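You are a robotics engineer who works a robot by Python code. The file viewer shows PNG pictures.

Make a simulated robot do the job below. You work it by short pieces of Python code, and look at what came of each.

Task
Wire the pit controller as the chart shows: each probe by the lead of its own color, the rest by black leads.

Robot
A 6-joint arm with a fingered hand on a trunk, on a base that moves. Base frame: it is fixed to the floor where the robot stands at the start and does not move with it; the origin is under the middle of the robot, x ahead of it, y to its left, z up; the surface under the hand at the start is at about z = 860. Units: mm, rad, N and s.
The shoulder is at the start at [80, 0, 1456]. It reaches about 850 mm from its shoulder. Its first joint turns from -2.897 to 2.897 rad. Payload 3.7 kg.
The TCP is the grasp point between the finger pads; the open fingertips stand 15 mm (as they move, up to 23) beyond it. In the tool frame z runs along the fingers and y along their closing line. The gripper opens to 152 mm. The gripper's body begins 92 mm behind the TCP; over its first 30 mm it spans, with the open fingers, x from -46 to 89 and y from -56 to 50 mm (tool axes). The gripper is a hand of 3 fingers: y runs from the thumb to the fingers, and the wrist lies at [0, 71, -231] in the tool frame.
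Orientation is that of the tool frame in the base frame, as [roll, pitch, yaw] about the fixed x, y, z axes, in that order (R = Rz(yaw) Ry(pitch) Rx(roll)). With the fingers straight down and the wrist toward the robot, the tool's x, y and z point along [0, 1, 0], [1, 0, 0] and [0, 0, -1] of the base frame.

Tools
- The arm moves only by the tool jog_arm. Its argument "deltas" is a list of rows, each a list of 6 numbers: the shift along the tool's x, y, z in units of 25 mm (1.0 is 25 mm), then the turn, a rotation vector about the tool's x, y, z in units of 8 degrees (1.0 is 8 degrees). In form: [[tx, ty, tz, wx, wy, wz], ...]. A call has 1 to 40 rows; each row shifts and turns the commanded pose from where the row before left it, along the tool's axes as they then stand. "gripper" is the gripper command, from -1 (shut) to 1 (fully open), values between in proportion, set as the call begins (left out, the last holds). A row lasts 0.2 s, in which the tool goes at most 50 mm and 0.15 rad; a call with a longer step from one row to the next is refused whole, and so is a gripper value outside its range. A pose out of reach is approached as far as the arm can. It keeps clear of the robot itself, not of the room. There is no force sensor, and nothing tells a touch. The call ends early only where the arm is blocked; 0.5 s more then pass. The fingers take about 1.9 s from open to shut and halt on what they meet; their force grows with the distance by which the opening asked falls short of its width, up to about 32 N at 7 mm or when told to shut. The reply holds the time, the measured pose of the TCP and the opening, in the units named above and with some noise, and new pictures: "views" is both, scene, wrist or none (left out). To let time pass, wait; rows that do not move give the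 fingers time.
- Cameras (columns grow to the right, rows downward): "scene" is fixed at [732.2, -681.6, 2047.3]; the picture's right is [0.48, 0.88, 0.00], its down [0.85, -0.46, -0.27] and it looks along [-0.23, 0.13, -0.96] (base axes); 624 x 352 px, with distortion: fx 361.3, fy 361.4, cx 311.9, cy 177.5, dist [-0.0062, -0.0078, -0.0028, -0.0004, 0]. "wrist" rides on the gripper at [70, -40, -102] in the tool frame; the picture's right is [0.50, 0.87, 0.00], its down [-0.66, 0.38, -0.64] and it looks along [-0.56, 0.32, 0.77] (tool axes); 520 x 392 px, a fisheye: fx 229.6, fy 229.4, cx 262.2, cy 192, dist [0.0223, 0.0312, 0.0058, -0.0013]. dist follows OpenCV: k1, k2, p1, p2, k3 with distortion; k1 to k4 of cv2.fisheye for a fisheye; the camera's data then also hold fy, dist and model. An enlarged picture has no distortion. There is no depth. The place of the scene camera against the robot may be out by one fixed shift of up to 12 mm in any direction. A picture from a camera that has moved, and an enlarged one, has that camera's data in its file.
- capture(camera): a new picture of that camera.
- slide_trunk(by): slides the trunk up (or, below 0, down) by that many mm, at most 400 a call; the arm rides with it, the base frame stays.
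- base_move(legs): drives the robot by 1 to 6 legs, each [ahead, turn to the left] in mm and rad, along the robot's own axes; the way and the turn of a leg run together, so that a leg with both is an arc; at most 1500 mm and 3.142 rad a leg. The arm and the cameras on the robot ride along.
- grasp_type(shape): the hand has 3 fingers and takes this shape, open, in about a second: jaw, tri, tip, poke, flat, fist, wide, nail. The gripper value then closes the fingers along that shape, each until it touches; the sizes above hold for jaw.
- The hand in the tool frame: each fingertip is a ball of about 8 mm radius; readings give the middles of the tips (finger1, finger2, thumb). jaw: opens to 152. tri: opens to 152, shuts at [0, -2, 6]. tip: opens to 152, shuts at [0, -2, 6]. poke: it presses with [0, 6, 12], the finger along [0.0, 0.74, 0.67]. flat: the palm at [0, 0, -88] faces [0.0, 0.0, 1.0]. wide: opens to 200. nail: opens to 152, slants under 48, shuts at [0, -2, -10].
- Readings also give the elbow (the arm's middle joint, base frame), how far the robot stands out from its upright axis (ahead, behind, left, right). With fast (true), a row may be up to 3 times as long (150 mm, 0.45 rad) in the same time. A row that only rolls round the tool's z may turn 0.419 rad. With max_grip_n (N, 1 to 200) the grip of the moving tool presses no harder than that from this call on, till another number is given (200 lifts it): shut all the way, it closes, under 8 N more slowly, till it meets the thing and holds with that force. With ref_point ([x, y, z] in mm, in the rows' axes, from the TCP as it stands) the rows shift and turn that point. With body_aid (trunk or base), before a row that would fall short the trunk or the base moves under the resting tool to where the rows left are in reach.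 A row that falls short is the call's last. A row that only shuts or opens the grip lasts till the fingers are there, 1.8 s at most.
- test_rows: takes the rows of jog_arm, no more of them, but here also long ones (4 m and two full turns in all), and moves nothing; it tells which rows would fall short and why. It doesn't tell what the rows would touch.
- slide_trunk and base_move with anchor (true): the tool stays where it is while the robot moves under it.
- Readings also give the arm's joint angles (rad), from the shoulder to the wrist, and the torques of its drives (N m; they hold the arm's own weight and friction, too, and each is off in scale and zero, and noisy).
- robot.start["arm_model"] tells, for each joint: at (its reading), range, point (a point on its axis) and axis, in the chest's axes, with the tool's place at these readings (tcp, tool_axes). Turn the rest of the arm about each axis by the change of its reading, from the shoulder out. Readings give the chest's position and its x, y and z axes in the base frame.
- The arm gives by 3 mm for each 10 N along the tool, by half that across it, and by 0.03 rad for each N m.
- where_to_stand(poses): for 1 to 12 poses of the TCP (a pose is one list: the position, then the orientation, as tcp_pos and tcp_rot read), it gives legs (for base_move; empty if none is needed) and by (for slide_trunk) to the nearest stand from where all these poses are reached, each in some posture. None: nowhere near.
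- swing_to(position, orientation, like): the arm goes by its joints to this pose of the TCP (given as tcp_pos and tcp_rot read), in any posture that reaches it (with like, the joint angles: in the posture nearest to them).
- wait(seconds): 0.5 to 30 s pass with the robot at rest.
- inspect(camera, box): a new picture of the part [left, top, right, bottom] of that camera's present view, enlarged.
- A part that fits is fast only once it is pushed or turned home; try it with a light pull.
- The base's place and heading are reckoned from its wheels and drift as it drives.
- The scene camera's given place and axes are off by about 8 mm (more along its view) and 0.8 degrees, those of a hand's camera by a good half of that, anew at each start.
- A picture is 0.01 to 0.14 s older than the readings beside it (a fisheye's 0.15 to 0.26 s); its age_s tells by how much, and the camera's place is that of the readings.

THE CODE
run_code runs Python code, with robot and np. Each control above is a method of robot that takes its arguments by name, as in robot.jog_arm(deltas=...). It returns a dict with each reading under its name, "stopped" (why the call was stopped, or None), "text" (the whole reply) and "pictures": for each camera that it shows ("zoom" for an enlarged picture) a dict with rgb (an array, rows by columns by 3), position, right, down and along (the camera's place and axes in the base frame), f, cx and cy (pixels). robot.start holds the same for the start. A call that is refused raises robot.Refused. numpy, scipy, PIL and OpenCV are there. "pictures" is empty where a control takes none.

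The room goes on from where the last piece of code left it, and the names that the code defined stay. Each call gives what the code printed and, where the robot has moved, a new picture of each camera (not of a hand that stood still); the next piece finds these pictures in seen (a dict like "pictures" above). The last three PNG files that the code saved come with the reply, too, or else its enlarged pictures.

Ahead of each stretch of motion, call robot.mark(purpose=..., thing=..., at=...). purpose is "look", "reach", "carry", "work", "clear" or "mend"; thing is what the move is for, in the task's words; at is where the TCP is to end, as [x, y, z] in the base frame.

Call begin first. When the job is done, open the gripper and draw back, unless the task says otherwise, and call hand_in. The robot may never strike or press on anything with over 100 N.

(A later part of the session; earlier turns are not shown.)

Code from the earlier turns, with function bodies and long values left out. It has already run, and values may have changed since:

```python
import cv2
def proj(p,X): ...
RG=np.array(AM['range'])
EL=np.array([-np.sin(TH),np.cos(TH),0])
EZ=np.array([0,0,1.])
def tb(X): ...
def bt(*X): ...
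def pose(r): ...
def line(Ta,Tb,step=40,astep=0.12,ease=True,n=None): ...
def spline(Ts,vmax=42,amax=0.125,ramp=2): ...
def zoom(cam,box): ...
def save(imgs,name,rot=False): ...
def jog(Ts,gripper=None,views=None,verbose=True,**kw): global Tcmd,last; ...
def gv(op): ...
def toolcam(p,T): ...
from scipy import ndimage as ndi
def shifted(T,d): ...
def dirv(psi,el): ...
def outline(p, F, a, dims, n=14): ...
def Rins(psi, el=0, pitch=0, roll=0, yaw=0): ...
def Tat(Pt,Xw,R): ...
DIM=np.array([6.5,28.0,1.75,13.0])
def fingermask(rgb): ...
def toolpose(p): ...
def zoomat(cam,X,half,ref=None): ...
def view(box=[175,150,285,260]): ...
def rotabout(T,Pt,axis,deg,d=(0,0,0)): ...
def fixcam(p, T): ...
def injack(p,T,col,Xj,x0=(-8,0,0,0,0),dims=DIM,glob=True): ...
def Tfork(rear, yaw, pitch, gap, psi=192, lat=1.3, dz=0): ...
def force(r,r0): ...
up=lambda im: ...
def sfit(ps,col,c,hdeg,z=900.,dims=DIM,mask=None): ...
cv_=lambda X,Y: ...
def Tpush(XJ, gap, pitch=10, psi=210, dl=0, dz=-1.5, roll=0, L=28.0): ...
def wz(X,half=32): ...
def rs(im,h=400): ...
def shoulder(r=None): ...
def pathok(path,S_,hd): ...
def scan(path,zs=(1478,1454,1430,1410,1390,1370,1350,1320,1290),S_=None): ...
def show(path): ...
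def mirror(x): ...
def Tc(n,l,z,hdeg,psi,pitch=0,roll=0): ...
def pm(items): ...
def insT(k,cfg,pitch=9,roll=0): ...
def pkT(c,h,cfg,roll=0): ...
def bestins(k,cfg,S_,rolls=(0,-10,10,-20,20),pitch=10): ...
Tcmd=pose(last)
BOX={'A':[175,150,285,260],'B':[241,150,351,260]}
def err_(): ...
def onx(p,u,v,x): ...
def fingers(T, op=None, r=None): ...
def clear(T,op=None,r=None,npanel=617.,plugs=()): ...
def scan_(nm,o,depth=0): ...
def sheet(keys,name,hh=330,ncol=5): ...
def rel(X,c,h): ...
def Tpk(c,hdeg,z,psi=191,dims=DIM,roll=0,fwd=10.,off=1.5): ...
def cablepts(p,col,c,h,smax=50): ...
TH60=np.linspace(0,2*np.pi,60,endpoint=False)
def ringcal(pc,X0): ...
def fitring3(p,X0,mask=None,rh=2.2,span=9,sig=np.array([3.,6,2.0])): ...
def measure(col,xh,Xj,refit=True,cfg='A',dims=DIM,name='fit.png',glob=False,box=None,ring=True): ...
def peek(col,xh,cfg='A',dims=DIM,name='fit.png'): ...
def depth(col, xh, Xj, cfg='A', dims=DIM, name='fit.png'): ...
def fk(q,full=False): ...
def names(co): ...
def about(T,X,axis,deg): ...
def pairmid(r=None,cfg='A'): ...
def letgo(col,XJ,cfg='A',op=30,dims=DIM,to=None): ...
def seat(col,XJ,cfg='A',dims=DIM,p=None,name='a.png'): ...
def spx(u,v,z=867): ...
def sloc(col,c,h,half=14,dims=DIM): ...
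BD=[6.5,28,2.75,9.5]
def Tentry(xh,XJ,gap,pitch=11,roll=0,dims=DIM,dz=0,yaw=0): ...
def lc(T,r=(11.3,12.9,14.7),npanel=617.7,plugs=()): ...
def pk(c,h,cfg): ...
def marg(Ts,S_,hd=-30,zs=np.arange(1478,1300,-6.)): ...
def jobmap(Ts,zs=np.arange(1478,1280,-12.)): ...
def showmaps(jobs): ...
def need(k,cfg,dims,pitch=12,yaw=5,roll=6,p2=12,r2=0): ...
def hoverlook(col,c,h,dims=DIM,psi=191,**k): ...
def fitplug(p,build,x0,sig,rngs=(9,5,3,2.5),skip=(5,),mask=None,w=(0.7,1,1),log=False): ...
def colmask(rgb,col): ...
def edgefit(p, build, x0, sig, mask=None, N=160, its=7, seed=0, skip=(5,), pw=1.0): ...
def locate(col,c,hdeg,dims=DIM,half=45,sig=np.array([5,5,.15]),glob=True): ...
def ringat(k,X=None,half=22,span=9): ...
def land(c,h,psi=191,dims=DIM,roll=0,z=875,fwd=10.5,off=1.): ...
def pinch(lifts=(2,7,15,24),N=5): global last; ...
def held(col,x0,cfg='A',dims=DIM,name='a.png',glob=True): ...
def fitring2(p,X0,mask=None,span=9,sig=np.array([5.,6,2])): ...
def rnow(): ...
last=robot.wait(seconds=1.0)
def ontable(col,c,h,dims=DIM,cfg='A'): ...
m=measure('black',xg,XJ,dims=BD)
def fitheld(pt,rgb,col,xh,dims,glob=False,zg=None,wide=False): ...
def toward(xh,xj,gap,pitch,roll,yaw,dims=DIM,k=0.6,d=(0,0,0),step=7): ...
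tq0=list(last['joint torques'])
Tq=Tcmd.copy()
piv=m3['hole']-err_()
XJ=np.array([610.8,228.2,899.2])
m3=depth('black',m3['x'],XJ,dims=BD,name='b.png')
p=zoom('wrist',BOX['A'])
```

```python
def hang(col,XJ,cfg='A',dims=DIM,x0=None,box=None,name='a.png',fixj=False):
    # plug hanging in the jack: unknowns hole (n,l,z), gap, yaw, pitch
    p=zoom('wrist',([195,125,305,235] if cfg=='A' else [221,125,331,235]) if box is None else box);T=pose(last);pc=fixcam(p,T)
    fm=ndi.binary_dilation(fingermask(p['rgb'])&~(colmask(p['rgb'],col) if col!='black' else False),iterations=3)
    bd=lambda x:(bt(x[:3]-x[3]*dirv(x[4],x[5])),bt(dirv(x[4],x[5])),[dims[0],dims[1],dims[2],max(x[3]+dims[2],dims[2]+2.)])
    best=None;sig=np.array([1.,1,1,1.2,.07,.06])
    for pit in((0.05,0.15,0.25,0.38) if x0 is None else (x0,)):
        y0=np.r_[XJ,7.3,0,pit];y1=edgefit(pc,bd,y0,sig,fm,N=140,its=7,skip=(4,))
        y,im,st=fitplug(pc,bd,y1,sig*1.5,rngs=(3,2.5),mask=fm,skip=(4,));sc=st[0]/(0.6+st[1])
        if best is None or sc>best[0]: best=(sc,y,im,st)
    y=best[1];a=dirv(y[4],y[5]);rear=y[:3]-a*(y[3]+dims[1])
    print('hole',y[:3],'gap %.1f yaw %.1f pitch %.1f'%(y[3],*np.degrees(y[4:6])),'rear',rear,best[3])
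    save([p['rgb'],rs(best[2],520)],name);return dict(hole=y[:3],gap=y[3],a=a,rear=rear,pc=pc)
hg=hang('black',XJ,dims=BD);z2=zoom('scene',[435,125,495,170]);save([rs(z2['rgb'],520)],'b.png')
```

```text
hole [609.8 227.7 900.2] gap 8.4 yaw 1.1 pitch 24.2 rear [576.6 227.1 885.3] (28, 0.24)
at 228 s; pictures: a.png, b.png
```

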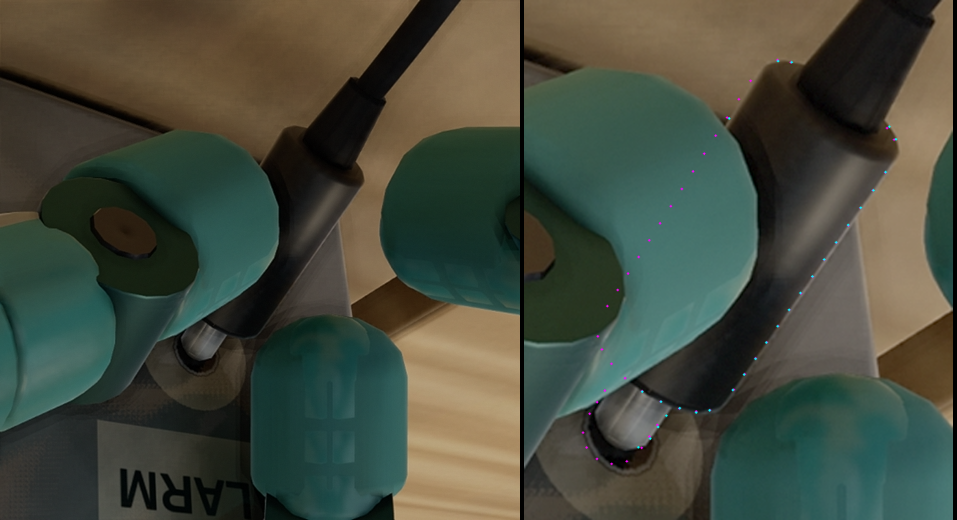

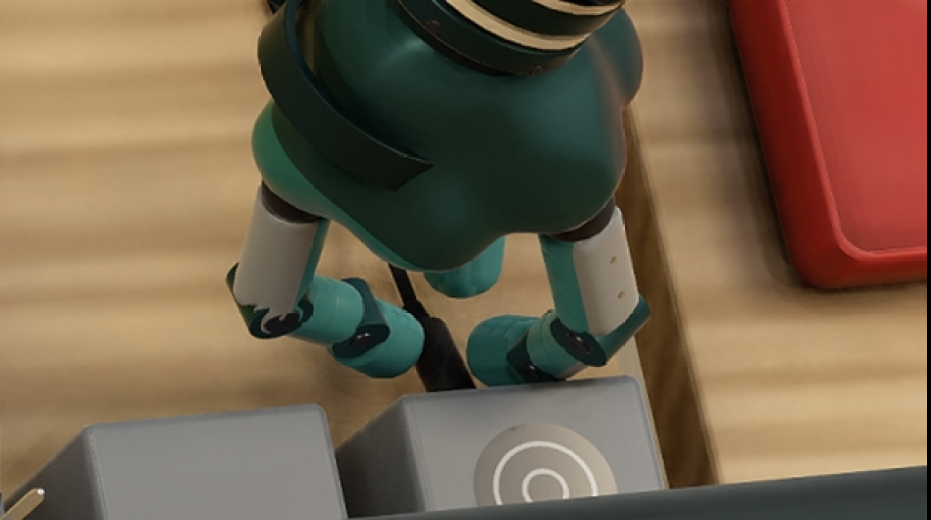

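```python
def Tcap(M,pitch=10,psi=210,roll=0,yaw=0,fw=5.0):
    # hand pose with the middle of the shut pair of tips at M (table frame)
    R=Rins(psi,0,pitch,roll,yaw);base=210+120*np.round((psi-210)/120);return Tat([fw*np.cos(np.radians(base)),fw*np.sin(np.radians(base)),5.8],M,R)
M=hg['rear']-8.5*hg['a']+[0,0,-2.5];Tp=Tcap(M,6,208,12)
path=spline([Tcmd,Tcap(M+[-1,0,20],10,203,15),shifted(Tp,(-0.5,0,7)),Tp],vmax=9,amax=0.1,ramp=1);assert show(path);print([lc(T,r=(21,21,22),npanel=610)[0].round(1) for T in path],M)
r=jog(path,gripper=gv(25))
hg2=hang('black',hg['hole'],dims=BD,x0=0.42,box=[185,135,305,255]);print('pair',pairmid())
```

```text
rows 6 margin 0.11 at 5 chart 381 probes 133 wall 301 jump 0.16 q end [-1.29, 0.76, 0.0, 0.5, -0.62, -1.28, -1.09]
[np.float64(0.9), np.float64(9.7), np.float64(14.5), np.float64(12.9), np.float64(9.8), np.float64(8.6)] [568.9 226.9 879.4]
stopped None | tcp(t) [562.5 226.6 883.7] err(t) [-0.8  0.6 -0.8] roterr deg [-0.1  0.1 -0.2] open 25.4 t 229.4
hole [610.7 228.1 897.1] gap 7.4 yaw 3.6 pitch 26.5 rear [579.1 226.1 881.3] (39, 0.35)
pair [573.1 227.5 879. ]
at 229 s; pictures: scene, wrist, a.png
```

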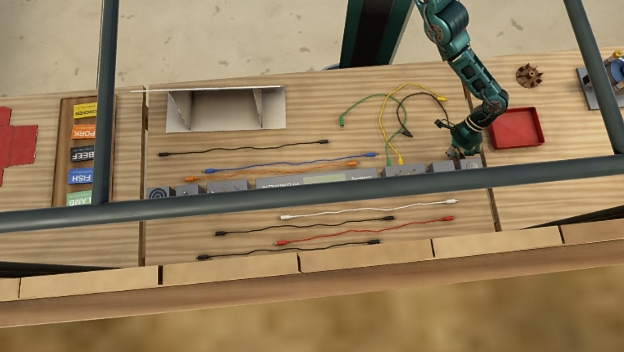

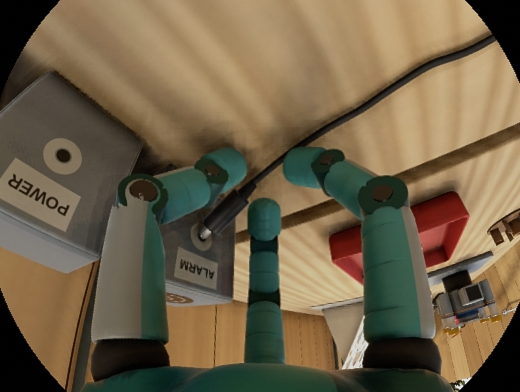

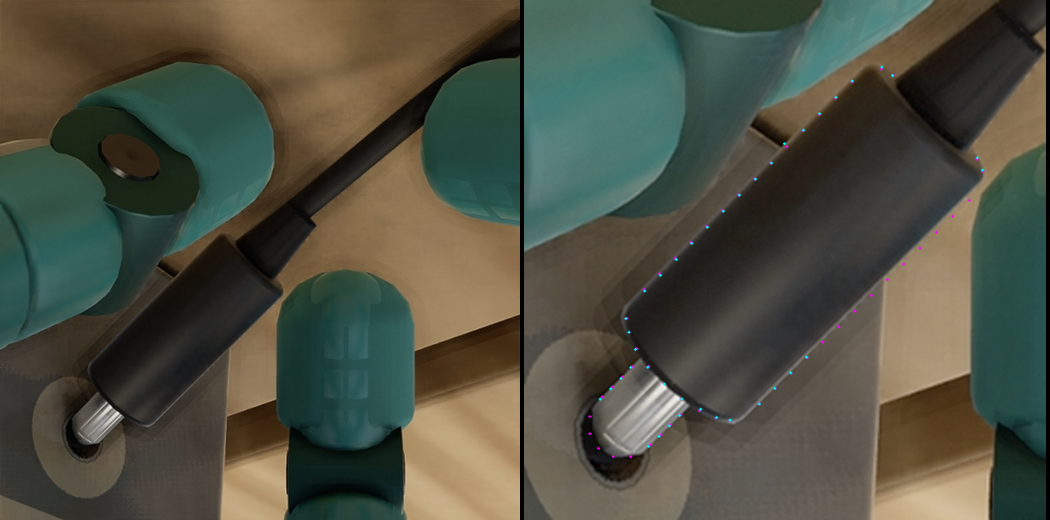

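```python
M=np.array([570.3,226,876.3]);e=err_()
for pi_,ro in((3,8),(4,12),(6,12)):
    Tp=shifted(Tcap(M,pi_,208,ro),-0.7*e);print(pi_,ro,pathok([Tp],*shoulder())[0],lc(Tp,r=(21,21,22),npanel=610),fingers(Tp,25)[0][[0,24,48]])
Tp=shifted(Tcap(M,4,208,12),-0.7*e)
r=jog([Tp]);r=jog([Tp.copy()],gripper=-1,max_grip_n=10);print(last['fingertips'],pairmid())
p=zoom('wrist',[185,135,305,255]);z2=zoom('scene',[435,130,488,160]);save([p['rgb'],rs(z2['rgb'],520)],'a.png')
```

```text
3 8 [-9.] [3.9 6.1] [[544.5 226.7 875.1]
 [577.2 243.7 879.3]
 [575.9 207.1 874. ]]
4 12 [-9.] [4.7 4.9] [[544.6 226.9 874.8]
 [577.2 243.5 880.6]
 [575.9 207.3 872.8]]
6 12 [0.1] [6.5 5. ] [[544.7 227.1 873.9]
 [577.2 243.4 880.8]
 [575.9 207.3 873. ]]
stopped None | tcp(t) [564.  226.7 882.4] err(t) [-1.4  2.1  0.2] roterr deg [ 0.  -0.1  0. ] open 25.4 t 230.0
stopped None | tcp(t) [564.7 226.1 882.5] err(t) [-0.7  1.5  0.3] roterr deg [-0.1 -0.1  0.1] open 0.1 t 231.7
[[7.3, 3.9, 9.0], [-5.3, 2.9, 9.0], [-0.2, -5.3, 8.3]] [568.3 228.  874.3]
at 232 s; pictures: scene, wrist, a.png
```

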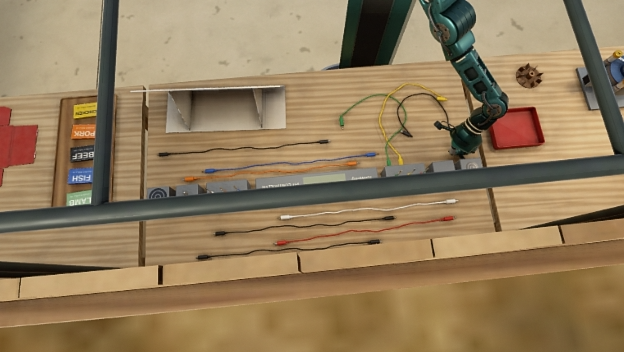

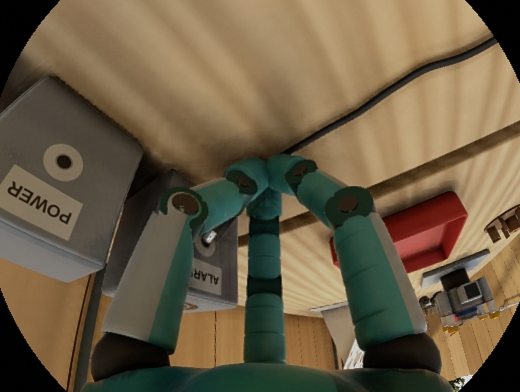

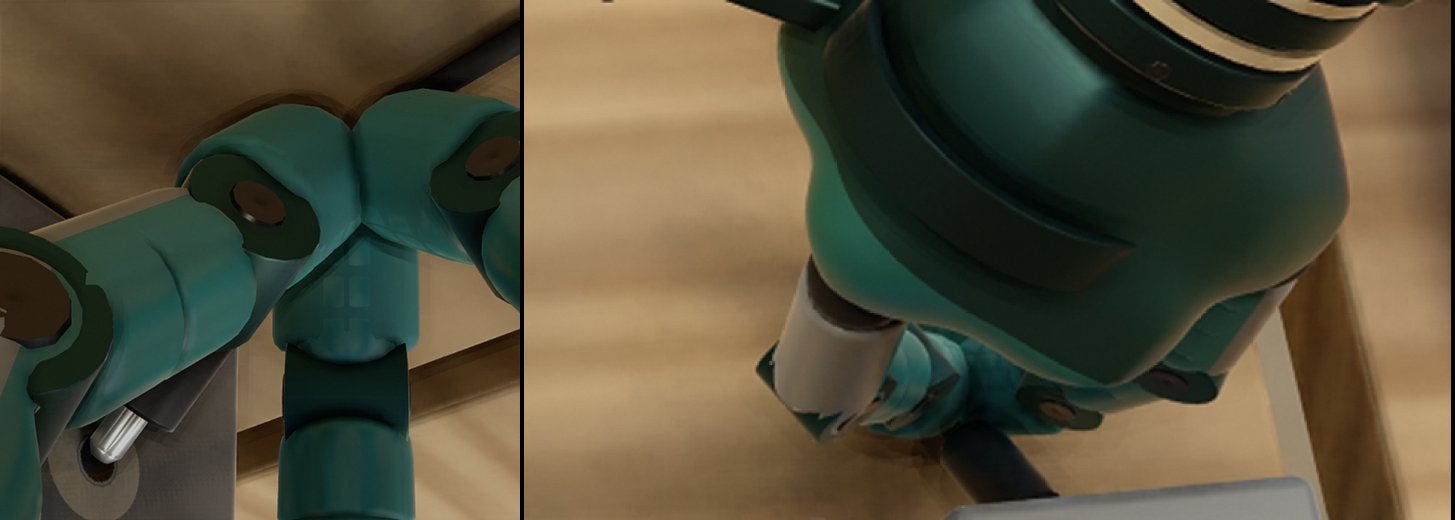

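```python
Tq=Tcap([569,228,871.0],7,208,10);T2=Tcap([505,215,871.0],3,208,3)
robot.mark(purpose='mend',thing='black ALARM lead, left plug',at=[float(v) for v in T2[:3,3]])
path=[Tcap([569.5,227,873.5],6,208,12),Tq]+spline([Tq,T2],vmax=14);show(path);print(pathok(path,*shoulder())[0].round(2))
r=jog(path);print(pairmid(),last['fingertips'])
p=zoom('wrist',[165,125,305,265]);z2=zoom('scene',[425,110,495,160]);save([p['rgb'],rs(z2['rgb'],520)],'a.png')
```

```text
rows 9 margin -9.00 at 1 chart 413 probes 142 wall 301 jump 0.16 q end [-1.4, 0.64, 0.0, 0.7, -0.66, -1.54, -1.13]
[ 0.  -9.  -9.  -0.   0.1  0.2  0.3  0.3  0.3]
stopped None | tcp(t) [501.1 215.9 881. ] err(t) [1.4 1.  4.5] roterr deg [1.2 0.2 0.3] open 0.1 t 234.0
[503.6 217.1 873.6] [[5.8, 3.7, 7.9], [-5.0, 3.5, 8.5], [0.6, -4.5, 6.7]]
at 235 s; pictures: scene, wrist, a.png
```

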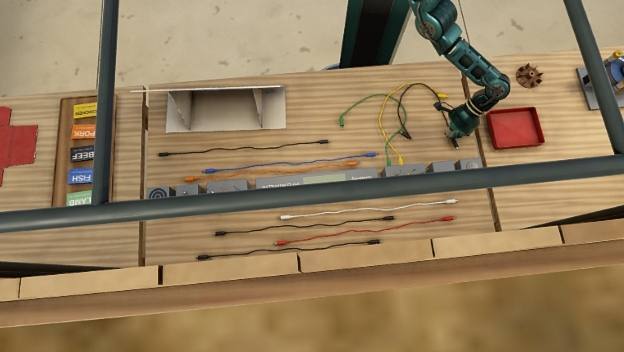

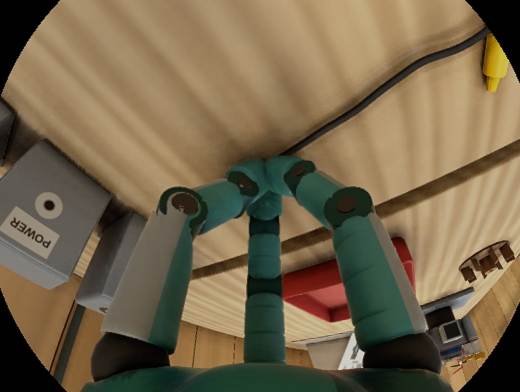

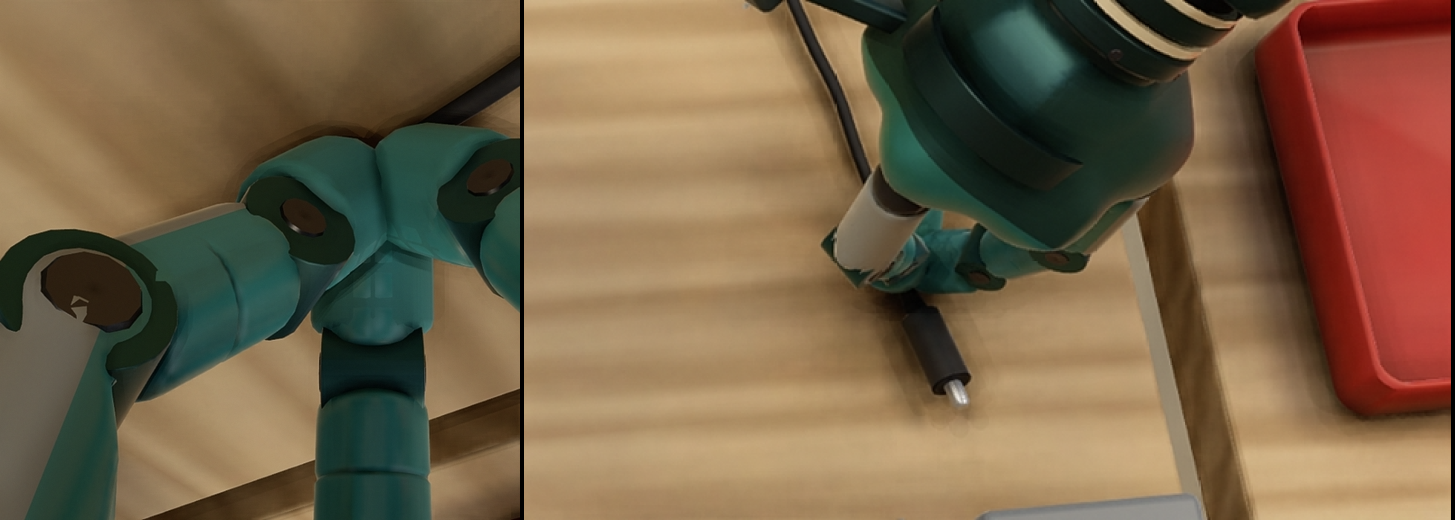

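```python
b2=sloc('black',spx(456,144),10,dims=BD);c,h=b2[0]+[-8,0],b2[1]
PK=dict(fwd=11,off=5.)
path=spline([Tcmd,shifted(Tcmd,(3,1,13)),Tpk(c,h,893,197,dims=BD,**PK)],vmax=14,ramp=1);assert show(path)
robot.mark(purpose='reach',thing='black ALARM lead, left plug',at=[float(v) for v in Tpk(c,h,875,dims=BD)[:3,3]])
r=jog([shifted(Tcmd,(0,0,6))]+path[1:],gripper=gv(35),max_grip_n=4.5)
c,h=hoverlook('black',c,h,BD,psi=199,**PK)
```

```text
black scene centre [537.9 221.5] heading 13.5 (21, 0.14) (region [538.5 221.7] 13.2 )
rows 4 margin -9.00 at 3 chart 411 probes 181 wall 336 jump 0.26 q end [-1.39, 0.9, 0.0, 0.24, -0.68, -1.4, -1.09]
Traceback (most recent call last):
  File "code187", line 3, in <module>
    path=spline([Tcmd,shifted(Tcmd,(3,1,13)),Tpk(c,h,893,197,dims=BD,**PK)],vmax=14,ramp=1);assert show(path)
                                                                                                   ~~~~^^^^^^
AssertionError
at 237 s; pictures: 528_zoom.png
```

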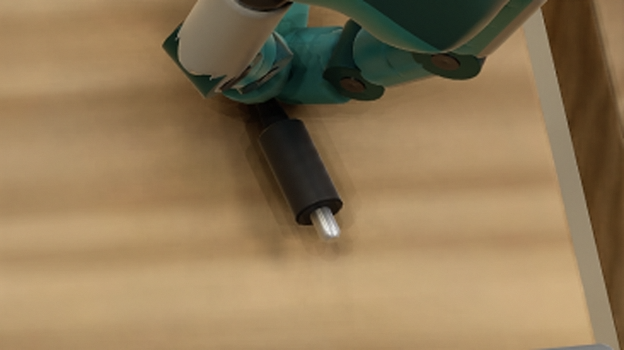

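```python
S_,hd=shoulder();XA2=np.array([-24,-10.5,11.3,np.radians(196),0]);X=np.array([610.5,227.8,899.5])
Ts=[Tpk(c,h,893,197,dims=BD,**PK),Tpk(c,h,874,199,dims=BD,**PK),Tentry(XA2,X,14,6,12,BD),Tentry(XA2,X,-8,6,12,BD),Tentry(XA2,X,-22,6,12,BD),Tpush(X,9,roll=12,pitch=10),Tpush(X,-16,roll=12,pitch=10)]
for z in(1454,1440,1425,1410,1395,1380,1360): print(z,np.round(pathok(Ts,[S_[0],S_[1],z],hd)[0],2).tolist())
for pi_,ro in((4,0),(4,12),(6,12),(8,15)): print(pi_,ro,[lc(Tentry(XA2,X,-d,pi_,ro,BD),r=(12,12,14.5),npanel=X[0])[0].round(1) for d in(2,5,9.5)])
```

```text
1454 [-9.0, -9.0, 0.19, -9.0, -9.0, 0.44, 0.22]
1440 [0.12, -9.0, 0.31, -0.03, -9.0, 0.53, 0.34]
1425 [0.27, 0.12, 0.39, 0.18, -9.0, 0.49, 0.44]
1410 [0.32, 0.27, 0.33, 0.3, 0.11, 0.44, 0.52]
1395 [0.27, 0.35, 0.27, 0.36, 0.25, 0.4, 0.47]
1380 [0.22, 0.29, 0.22, 0.3, 0.34, 0.35, 0.42]
1360 [0.16, 0.23, 0.16, 0.23, 0.29, 0.3, 0.36]
4 0 [np.float64(-2.5), np.float64(-5.0), np.float64(-9.2)]
4 12 [np.float64(-0.1), np.float64(-2.9), np.float64(-7.0)]
6 12 [np.float64(0.8), np.float64(-1.8), np.float64(-6.1)]
8 15 [np.float64(2.2), np.float64(-0.6), np.float64(-4.9)]
at 237 s; pictures: none, as the robot has not moved
```

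```python
pm_=toolcam(fixcam(m['p'],m['T']),m['T']);ims=[]
def xgrip(psi,front=27.5,d=None,z=11.3):
    a=dirv(np.radians(psi),0);lat=np.array([-a[1],a[0],0]);d=(210-psi)*0.16+0.5 if d is None else d
    return np.r_[a*front+lat*d+[0,0,z],np.radians(psi),0]
for psi,fr in((197,27),(203,28),(209,29.4)):
    xh=xgrip(psi,fr);a=dirv(xh[3],0);im=np.clip(m['p']['rgb']*1.3,0,255).astype(np.uint8).copy()
    for uv in proj(pm_,outline(pm_,xh[:3],a,BD)[0]): cv2.circle(im,(int(uv[0]),int(uv[1])),2,(255,0,255),-1)
    e1=np.array([-a[1],a[0],0]);UU=np.outer(np.cos(TH60),e1)+np.outer(np.sin(TH60),[0,0,1])
    for g,colr in((3,(0,255,255)),(15,(255,255,0))):
        for uv in proj(pm_,xh[:3]+a*(9.5+g)+np.r_[9*UU,3.2*UU[::3]]): cv2.circle(im,(int(uv[0]),int(uv[1])),1,colr,-1)
    ims.append(im);print(psi,[[lc(Tentry(xh,X,-d,pi_,ro,BD),r=(8,12,13.5),npanel=X[0])[0].round(1) for d in(2,5,9.5)] for pi_,ro in((3,0),(6,10))])
save(ims,'a.png');_=robot.capture(camera='scene')
```

```text
197 [[np.float64(-1.8), np.float64(-4.3), np.float64(-8.4)], [np.float64(1.7), np.float64(-1.0), np.float64(-5.0)]]
203 [[np.float64(1.8), np.float64(-1.0), np.float64(-4.9)], [np.float64(5.3), np.float64(2.4), np.float64(-1.7)]]
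209 [[np.float64(6.2), np.float64(3.3), np.float64(-0.9)], [np.float64(6.1), np.float64(3.3), np.float64(-0.9)]]
at 239 s; pictures: a.png
```

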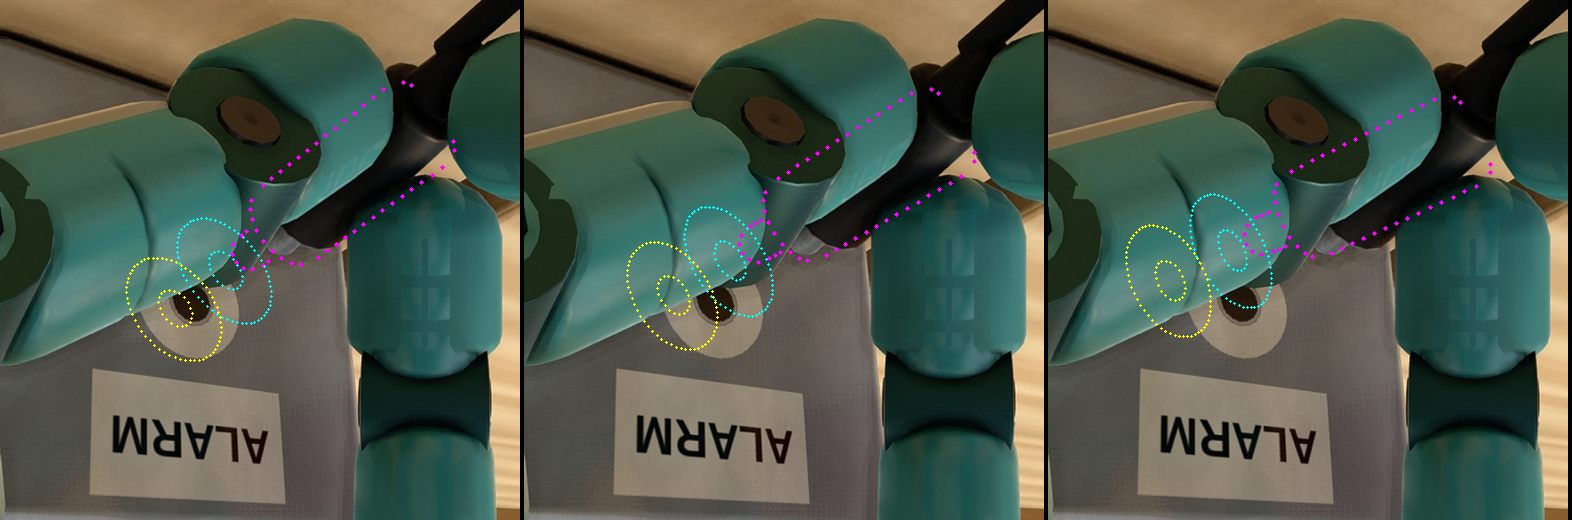

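```python
import time, inspect as _ins
r=robot.capture(camera='scene')
print(r['text'][:1500])
r2=robot.capture(camera='wrist')
from PIL import Image
Image.fromarray(r['pictures']['scene']['rgb']).resize((1248,704),Image.LANCZOS).save('sc.png')
Image.fromarray(r2['pictures']['wrist']['rgb']).resize((1040,784),Image.LANCZOS).save('wr.png')
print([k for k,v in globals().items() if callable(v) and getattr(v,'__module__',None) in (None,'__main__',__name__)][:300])
```

```text
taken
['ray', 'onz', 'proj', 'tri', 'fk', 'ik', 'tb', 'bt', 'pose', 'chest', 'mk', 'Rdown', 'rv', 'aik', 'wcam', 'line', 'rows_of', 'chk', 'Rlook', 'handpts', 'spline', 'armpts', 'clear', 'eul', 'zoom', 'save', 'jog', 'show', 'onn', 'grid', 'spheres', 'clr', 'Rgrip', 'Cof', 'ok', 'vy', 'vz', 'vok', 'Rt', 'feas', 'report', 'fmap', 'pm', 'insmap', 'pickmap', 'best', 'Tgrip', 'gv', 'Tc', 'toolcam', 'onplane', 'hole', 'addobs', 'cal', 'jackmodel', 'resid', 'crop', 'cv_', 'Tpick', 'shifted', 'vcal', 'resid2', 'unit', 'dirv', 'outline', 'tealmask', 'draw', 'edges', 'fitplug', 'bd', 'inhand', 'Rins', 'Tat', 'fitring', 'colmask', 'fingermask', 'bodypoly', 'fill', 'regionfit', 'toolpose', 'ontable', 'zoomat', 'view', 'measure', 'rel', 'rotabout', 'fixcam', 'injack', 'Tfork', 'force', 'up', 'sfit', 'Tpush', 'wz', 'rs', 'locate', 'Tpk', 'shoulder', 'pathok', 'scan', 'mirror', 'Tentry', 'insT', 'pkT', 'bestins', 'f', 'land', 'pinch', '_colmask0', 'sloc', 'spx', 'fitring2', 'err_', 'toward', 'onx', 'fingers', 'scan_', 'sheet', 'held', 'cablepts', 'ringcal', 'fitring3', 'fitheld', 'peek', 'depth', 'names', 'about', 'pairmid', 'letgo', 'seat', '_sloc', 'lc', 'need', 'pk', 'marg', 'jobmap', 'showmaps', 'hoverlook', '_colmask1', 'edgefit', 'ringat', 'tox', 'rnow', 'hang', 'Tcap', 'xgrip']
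at 241 s; pictures: sc.png, wr.png
```

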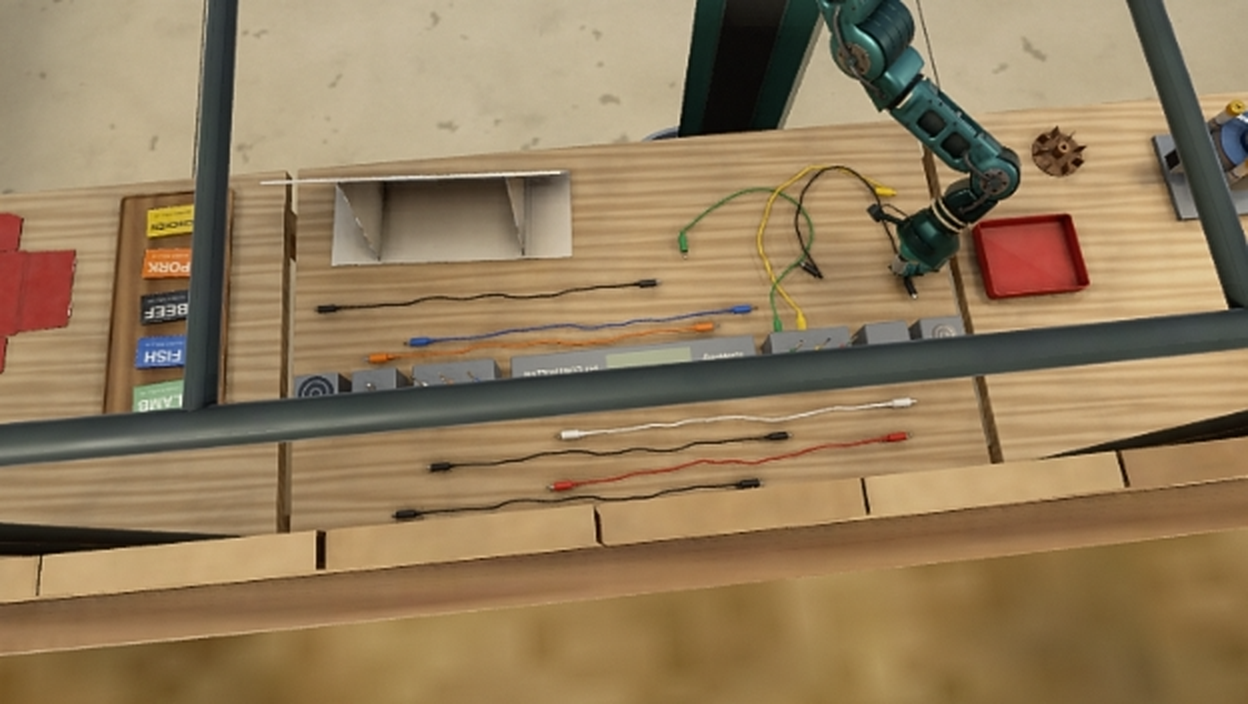

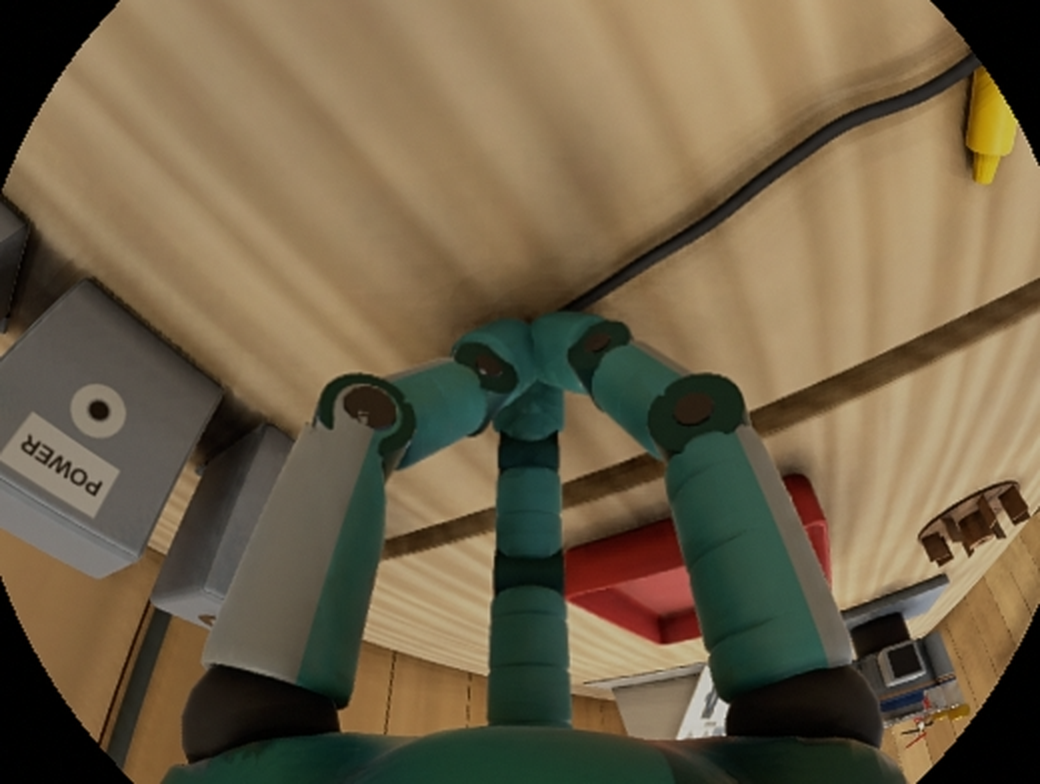

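```python
print(tb(Tcmd[:3,3]),tb(pose(last)[:3,3]),shoulder())
T1_=shifted(Tcmd,(1,17,0))
Th=Tpk((529,230),-17,893,203,dims=BD,fwd=8,off=1)
p1=line(Tcmd,T1_,n=4);p2=spline([T1_,shifted(T1_,(0,0,12)),Th],vmax=14,ramp=1)
show(p1+p2)
scan(p1+p2,zs=(1453,1430,1410,1395,1380,1360))
X=np.array([610.5,227.8,899.5]);xh=xgrip(203,28)
for pit,rol in((6,10),(10,10),(14,10),(14,5),(18,5)):
    Ts=[Tentry(xh,X,g,pit,rol,BD,yaw=2) for g in(20,0,-9.5,-20)]
    print(pit,rol,marg(Ts,shoulder()[0],shoulder()[1]),[lc(T,r=(8,14,14.5),npanel=X[0])[0] for T in Ts[1:3]])
print(marg([Th,shifted(Th,(0,0,-18))],shoulder()[0],shoulder()[1]))
print([np.round(np.degrees(np.arctan2(*tb(Tcmd[:3,:3]@dirv(np.radians(a),0))[[1,0]])),1) for a in (30,150,270)])
```

```text
[499.7 214.9 876.5] [501.1 215.9 881. ] (array([ 125.8,  -82.2, 1453.3]), np.float64(-33.61529308192497))
rows 9 margin -9.00 at 6 chart 415 probes 187 wall 337 jump 0.30 q end [-1.38, 0.92, 0.0, 0.24, -0.52, -1.64, -0.79]
1453 margin -9.00 at 6 chart 415 probes 187 wall 337 jump 0.31
1430 margin -9.00 at 7 chart 404 probes 187 wall 337 jump 0.29
1410 margin -9.00 at 8 chart 397 probes 187 wall 337 jump 0.45
1395 margin -9.00 at 8 chart 392 probes 187 wall 337 jump 0.31
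1380 margin 0.10 at 8 chart 388 probes 187 wall 337 jump 0.21
1360 margin 0.03 at 7 chart 382 probes 187 wall 337 jump 0.18
6 10 (np.float64(0.321390334737371), np.float64(1400.0)) [np.float64(7.3), np.float64(-1.6)]
10 10 (np.float64(0.3677552849664363), np.float64(1412.0)) [np.float64(9.5), np.float64(0.2999999999999998)]
14 10 (np.float64(0.4063835590886906), np.float64(1418.0)) [np.float64(11.7), np.float64(2.3)]
14 5 (np.float64(0.33568778893394247), np.float64(1400.0)) [np.float64(11.100000000000001), np.float64(1.8999999999999995)]
18 5 (np.float64(0.37125622386823287), np.float64(1406.0)) [np.float64(13.5), np.float64(4.1)]
(np.float64(0.06718862646879153), np.float64(1364.0))
[np.float64(177.8), np.float64(58.0), np.float64(-62.0)]
at 241 s; pictures: none, as the robot has not moved
```

```python
S_,hd=shoulder()
print(RG.round(2).tolist())
for c in((529,230),(515,225),(500,215),(500,195),(480,200),(480,170)):
    print(c,[(h,np.round(marg([Tpk(c,h,z,203,dims=BD,fwd=8,off=1) for z in(893,874)],S_,hd),2).tolist()) for h in(-25,-15,-5,5,15)])
z=zoom('scene',[370,70,480,170]);save([z['rgb']],'a.png')
for u,v in((456,146),(445,115),(440,105),(432,92),(420,84),(405,88),(399,105),(402,125),(407,135)): print((u,v),spx(u,v,863))
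```

```text
[[-2.86, 2.86], [-1.15, 2.16], [0.0, 0.0], [0.03, 2.57], [-2.86, 2.86], [-2.01, 0.96], [-3.0, 3.0]]
(529, 230) [(-25, [-0.01, 1346.0]), (-15, [0.07, 1364.0]), (-5, [0.16, 1382.0]), (5, [0.25, 1400.0]), (15, [0.35, 1406.0])]
(515, 225) [(-25, [0.01, 1376.0]), (-15, [0.09, 1388.0]), (-5, [0.19, 1406.0]), (5, [0.28, 1418.0]), (15, [0.36, 1424.0])]
(500, 215) [(-25, [0.05, 1406.0]), (-15, [0.12, 1418.0]), (-5, [0.21, 1430.0]), (5, [0.3, 1442.0]), (15, [0.39, 1448.0])]
(500, 195) [(-25, [0.07, 1424.0]), (-15, [0.15, 1436.0]), (-5, [0.24, 1448.0]), (5, [0.33, 1460.0]), (15, [0.42, 1466.0])]
(480, 200) [(-25, [0.09, 1442.0]), (-15, [0.17, 1454.0]), (-5, [0.23, 1460.0]), (5, [0.33, 1472.0]), (15, [0.42, 1478.0])]
(480, 170) [(-25, [0.13, 1466.0]), (-15, [0.22, 1478.0]), (-5, [0.26, 1478.0]), (5, [0.33, 1478.0]), (15, [0.41, 1478.0])]
(456, 146) [548.3 225. ]
(445, 115) [428.7 208.6]
(440, 105) [388.4 198. ]
(432, 92) [334.5 178.4]
(420, 84) [298.5 140.3]
(405, 88) [309.7  82.9]
(399, 105) [375.   50.7]
(402, 125) [452.9  49.4]
(407, 135) [492.  61.]
at 243 s; pictures: a.png
```

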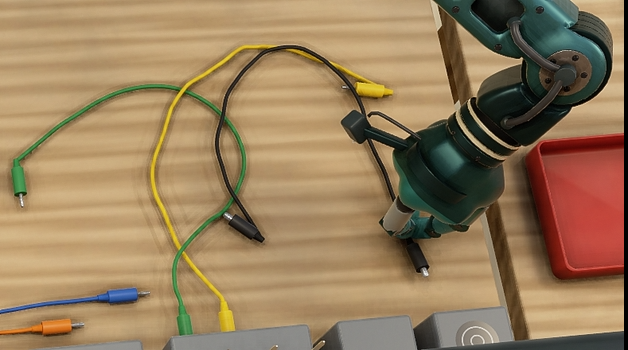

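```python
def mark(purpose,thing,T): robot.mark(purpose=purpose,thing=thing,at=[float(v) for v in T[:3,3]])
def trunk(z,anchor=True):
    global last,Tcmd
    by=z-shoulder()[0][2];T0=pose(last);last=robot.slide_trunk(by=float(by),anchor=anchor)
    T1=pose(last);print('trunk',shoulder()[0],'stopped',last['stopped'],'tool moved',tb(T1[:3,3]-T0[:3,3]))
    if not anchor: Tcmd=shifted(Tcmd,(0,0,by))
T1_=shifted(Tcmd,(0,12,0))
mark('mend','ALARM lead plug',T1_)
p1=line(Tcmd,T1_,n=4);p2=[shifted(T1_,d) for d in((0,0,0),(1,0,6),(3,0,14),(4,0,19))];assert show(p1+p2)
jog(p1+p2)
trunk(1388)
print(tb(pose(last)[:3,3]),tb(Tcmd[:3,3]))
z=zoom('scene',[430,120,480,160]);save([z['rgb']],'b.png')
c,h,im=sloc('black',(531,226),-5,dims=BD);save([im],'a.png')
```

```text
rows 8 margin 0.22 at 3 chart 414 probes 187 wall 355 jump 0.05 q end [-1.41, 0.66, 0.0, 0.74, -0.66, -1.59, -1.16]
stopped None | tcp(t) [502.6 225.9 898.7] err(t) [-1.1 -0.9  3.2] roterr deg [1.1 0.7 0.3] open 0.1 t 245.4
trunk [ 124.2  -83.  1390.4] stopped None tool moved [-0.2  0.1  0.5]
[502.5 226.1 899.2] [503.7 226.9 895.5]
black scene centre [538.9 232.6] heading 8.7 (22, 0.26) (region [538.7 232.3] 7.6 )
at 248 s; pictures: scene, wrist, b.png, a.png
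```

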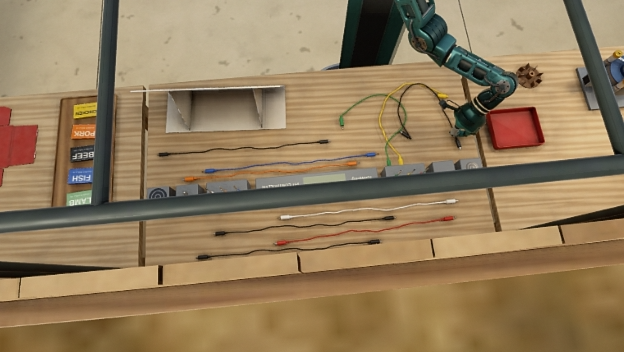

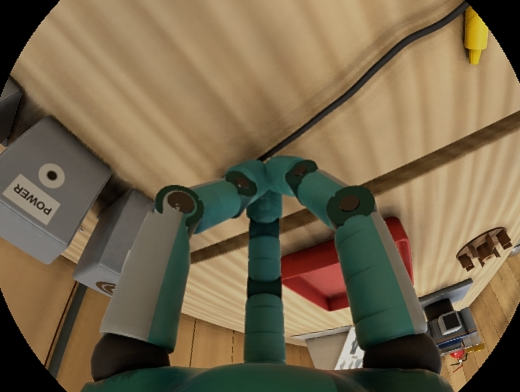

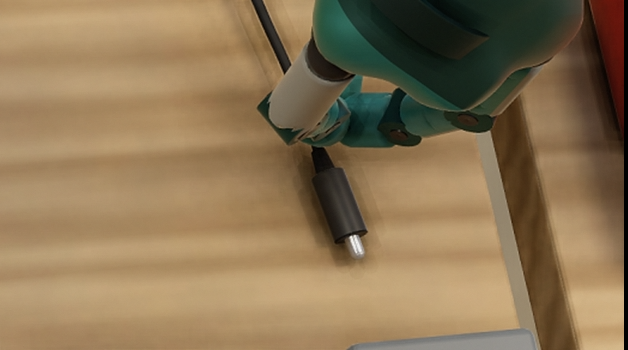

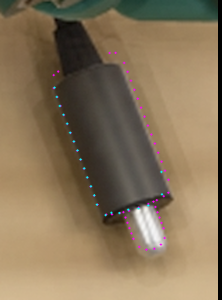

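```python
c=np.array([532.,232]);h=8.
Th=Tpk(c,h,892,200,dims=BD,fwd=8.5,off=1)
mark('reach','ALARM lead plug',shifted(Th,(0,0,-18)))
path=line(Tcmd,Th,n=4);assert show(path)
jog(path,gripper=gv(38),max_grip_n=20)
c,h=hoverlook('black',c,h,BD,200,fwd=8.5,off=1)
```

```text
rows 4 margin 0.21 at 0 chart 396 probes 186 wall 335 jump 0.09 q end [-1.4, 0.77, 0.0, 0.76, -0.67, -1.74, -1.29]
stopped None | tcp(t) [516.6 231.7 894.6] err(t) [-1.1 -0.8  2.6] roterr deg [1.  0.6 0.2] open 38.5 t 250.0
black centre [534.8 230.5] heading 7.3 (33, 0.76) (region [534.3 230.6] 8.7 )
cable [(-12, 0.4), (-18, 0.7), (-24, 0.8), (-30, 1.0), (-36, 1.0)] tips [[-26.2, 7.1], [17.0, 22.9], [9.0, -22.4]]
at 250 s; pictures: scene, wrist, a.png
```

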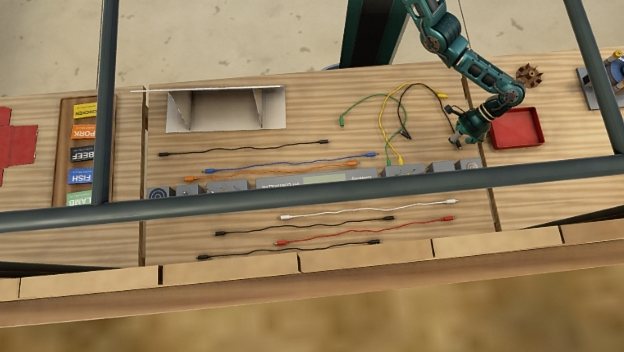

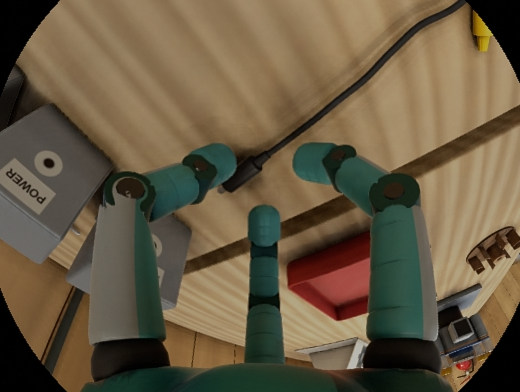

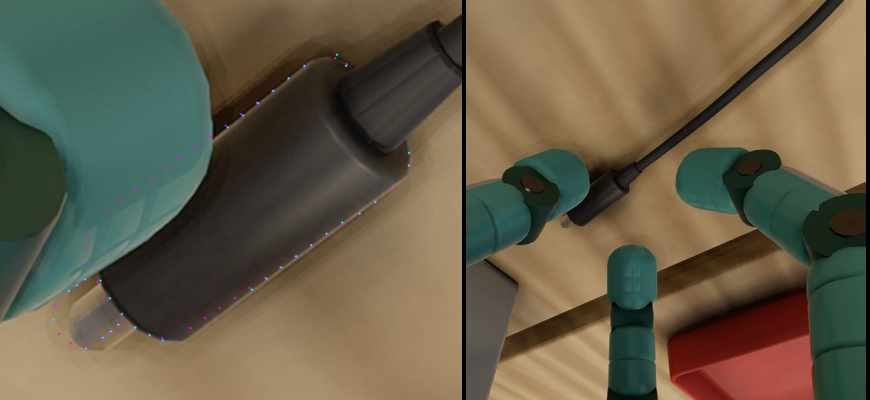

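```python
def land2(c,h,psi,dims,z=875.,fwd=9.5,off=1.,side=4.5,kz=1.):
    e=err_();e=np.array([0.7*e[0],0.7*e[1],kz*e[2]])
    W=lambda zz,o:shifted(Tpk(c,h,zz,psi,dims=dims,fwd=fwd,off=o),-e)
    path=line(Tcmd,W(z+9,off+side),step=12,astep=0.1)+[W(z+3,off+side),W(z+0.8,off+side*0.6),W(z,off)];assert show(path)
    return jog(path)
c=np.array([534.5,230.5]);h=7.8
land2(c,h,201,BD)
x,im=ontable('black',c,h,BD);print(x);save([im,rs(zoom('wrist',[190,110,330,250])['rgb'])],'a.png')
```

```text
rows 4 margin 0.20 at 2 chart 405 probes 183 wall 331 jump 0.05 q end [-1.39, 0.8, 0.0, 0.61, -0.66, -1.64, -1.24]
stopped None | tcp(t) [520.3 232.6 875.1] err(t) [-1.7  1.   2.7] roterr deg [1.  0.3 0.1] open 38.3 t 251.1
on table: front(tool) [-24.6 -13.2   9.6] psi 198.2 (50, 0.21) [[23.5, 14.0, 6.1], [-23.8, 14.6, 5.5], [0.7, -27.4, 6.3]]
[534.5 230.5   0.2 865.4]
at 251 s; pictures: scene, wrist, a.png
```

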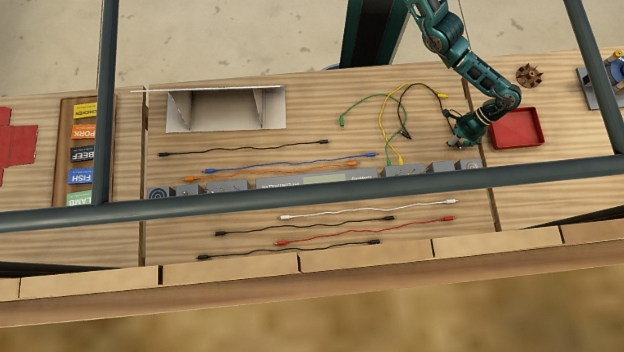

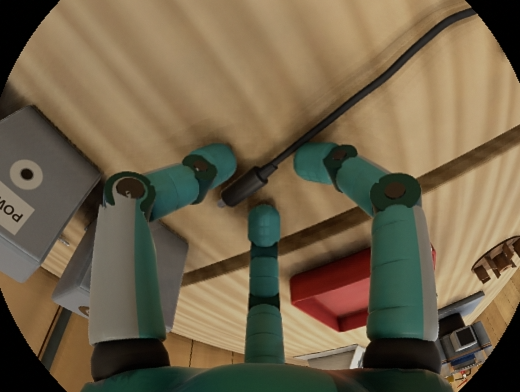

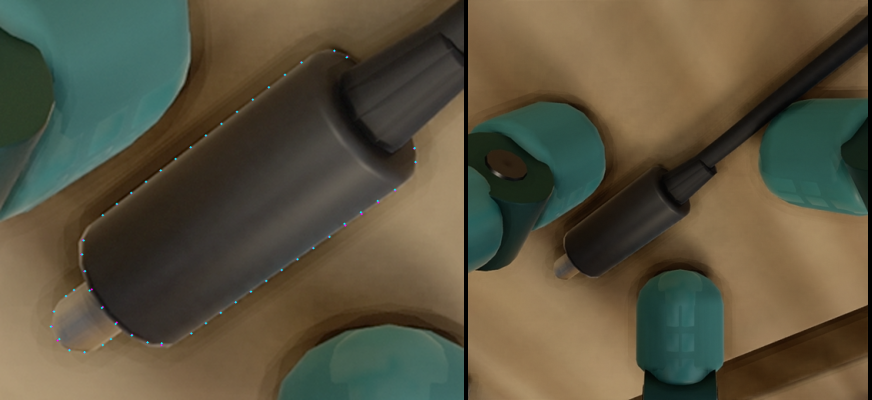

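```python
def pinch2(d=(0,0,0),lifts=(2,7,15,24),N=5):
    global last
    Tq=shifted(Tcmd,d)
    jog([Tq,Tq.copy(),Tq.copy()],gripper=-1,max_grip_n=N,verbose=False);o=last['opening'];print('after rows',o,last['fingertips'],last['tcp_pos'][2])
    for i in range(3):
        if o<14.2: break
        last=robot.wait(seconds=0.5);print('shut',last['opening'],last['fingertips'],'z',last['tcp_pos'][2])
        if abs(last['opening']-o)<0.8: break
        o=last['opening']
    if lifts: return jog([shifted(Tq,(0,0,d)) for d in lifts])
pinch2(d=(0.2,-1.,0),lifts=())
x,im=ontable('black',(534.5,230.5),11,BD);print(x,rnow());save([im,rs(zoom('wrist',[200,130,300,230])['rgb'])],'a.png')
```

```text
after rows 11.4 [[14.5, 8.6, 7.0], [-12.6, 6.8, 6.5], [0.2, -15.0, 7.5]] 876.2
on table: front(tool) [-25.7  -6.5   7.6] psi 196.7 (10, 0.76) [[14.5, 8.6, 7.0], [-12.6, 6.8, 6.5], [0.2, -15.0, 7.5]]
[533.5 232.9   0.2 868.6] [16.9 14.3 15. ]
at 252 s; pictures: scene, wrist, a.png
```

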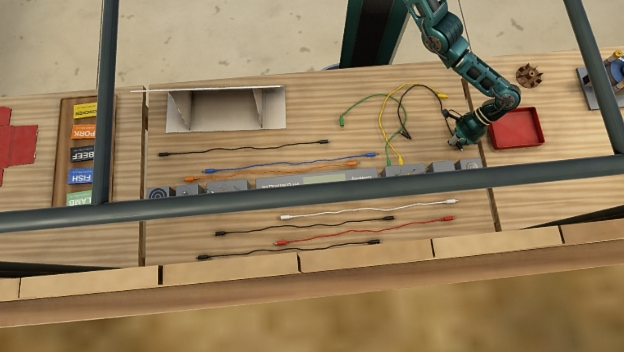

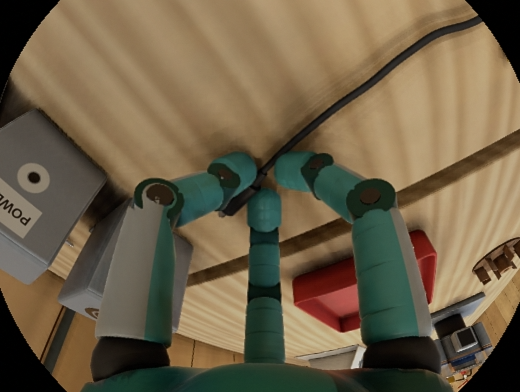

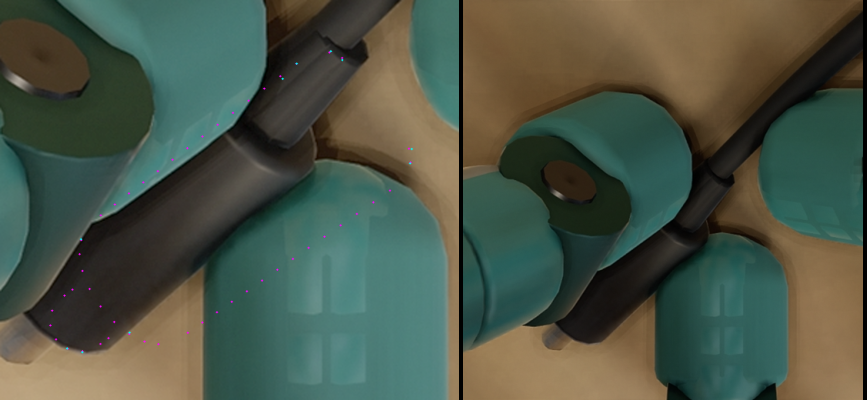

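```python
x,im=ontable('black',(541,233),17,BD);print(x[:2],np.degrees(x[2]),x[3],rnow())
x2,im2=ontable('black',(543,235),19,BD);print(x2[:2],np.degrees(x2[2]),x2[3],rnow())
save([im,im2],'a.png');print(tb(pose(last)[:3,3]),err_())
```

```text
on table: front(tool) [-32.2 -10.8   9. ] psi 189.4 (18, 0.23) [[14.5, 8.6, 7.0], [-12.6, 6.8, 6.5], [0.2, -15.0, 7.5]]
[541.7 230.6] 19.386309608722588 867.1687055606285 [16.9 14.3 15. ]
on table: front(tool) [-32.3 -10.7   9.1] psi 189.5 (19, 0.26) [[14.5, 8.6, 7.0], [-12.6, 6.8, 6.5], [0.2, -15.0, 7.5]]
[541.7 230.7] 19.333711125383054 867.1000571273016 [16.9 14.3 15. ]
[521.5 229.1 876.2] [-0.7 -1.6  3.8]
at 252 s; pictures: a.png
```

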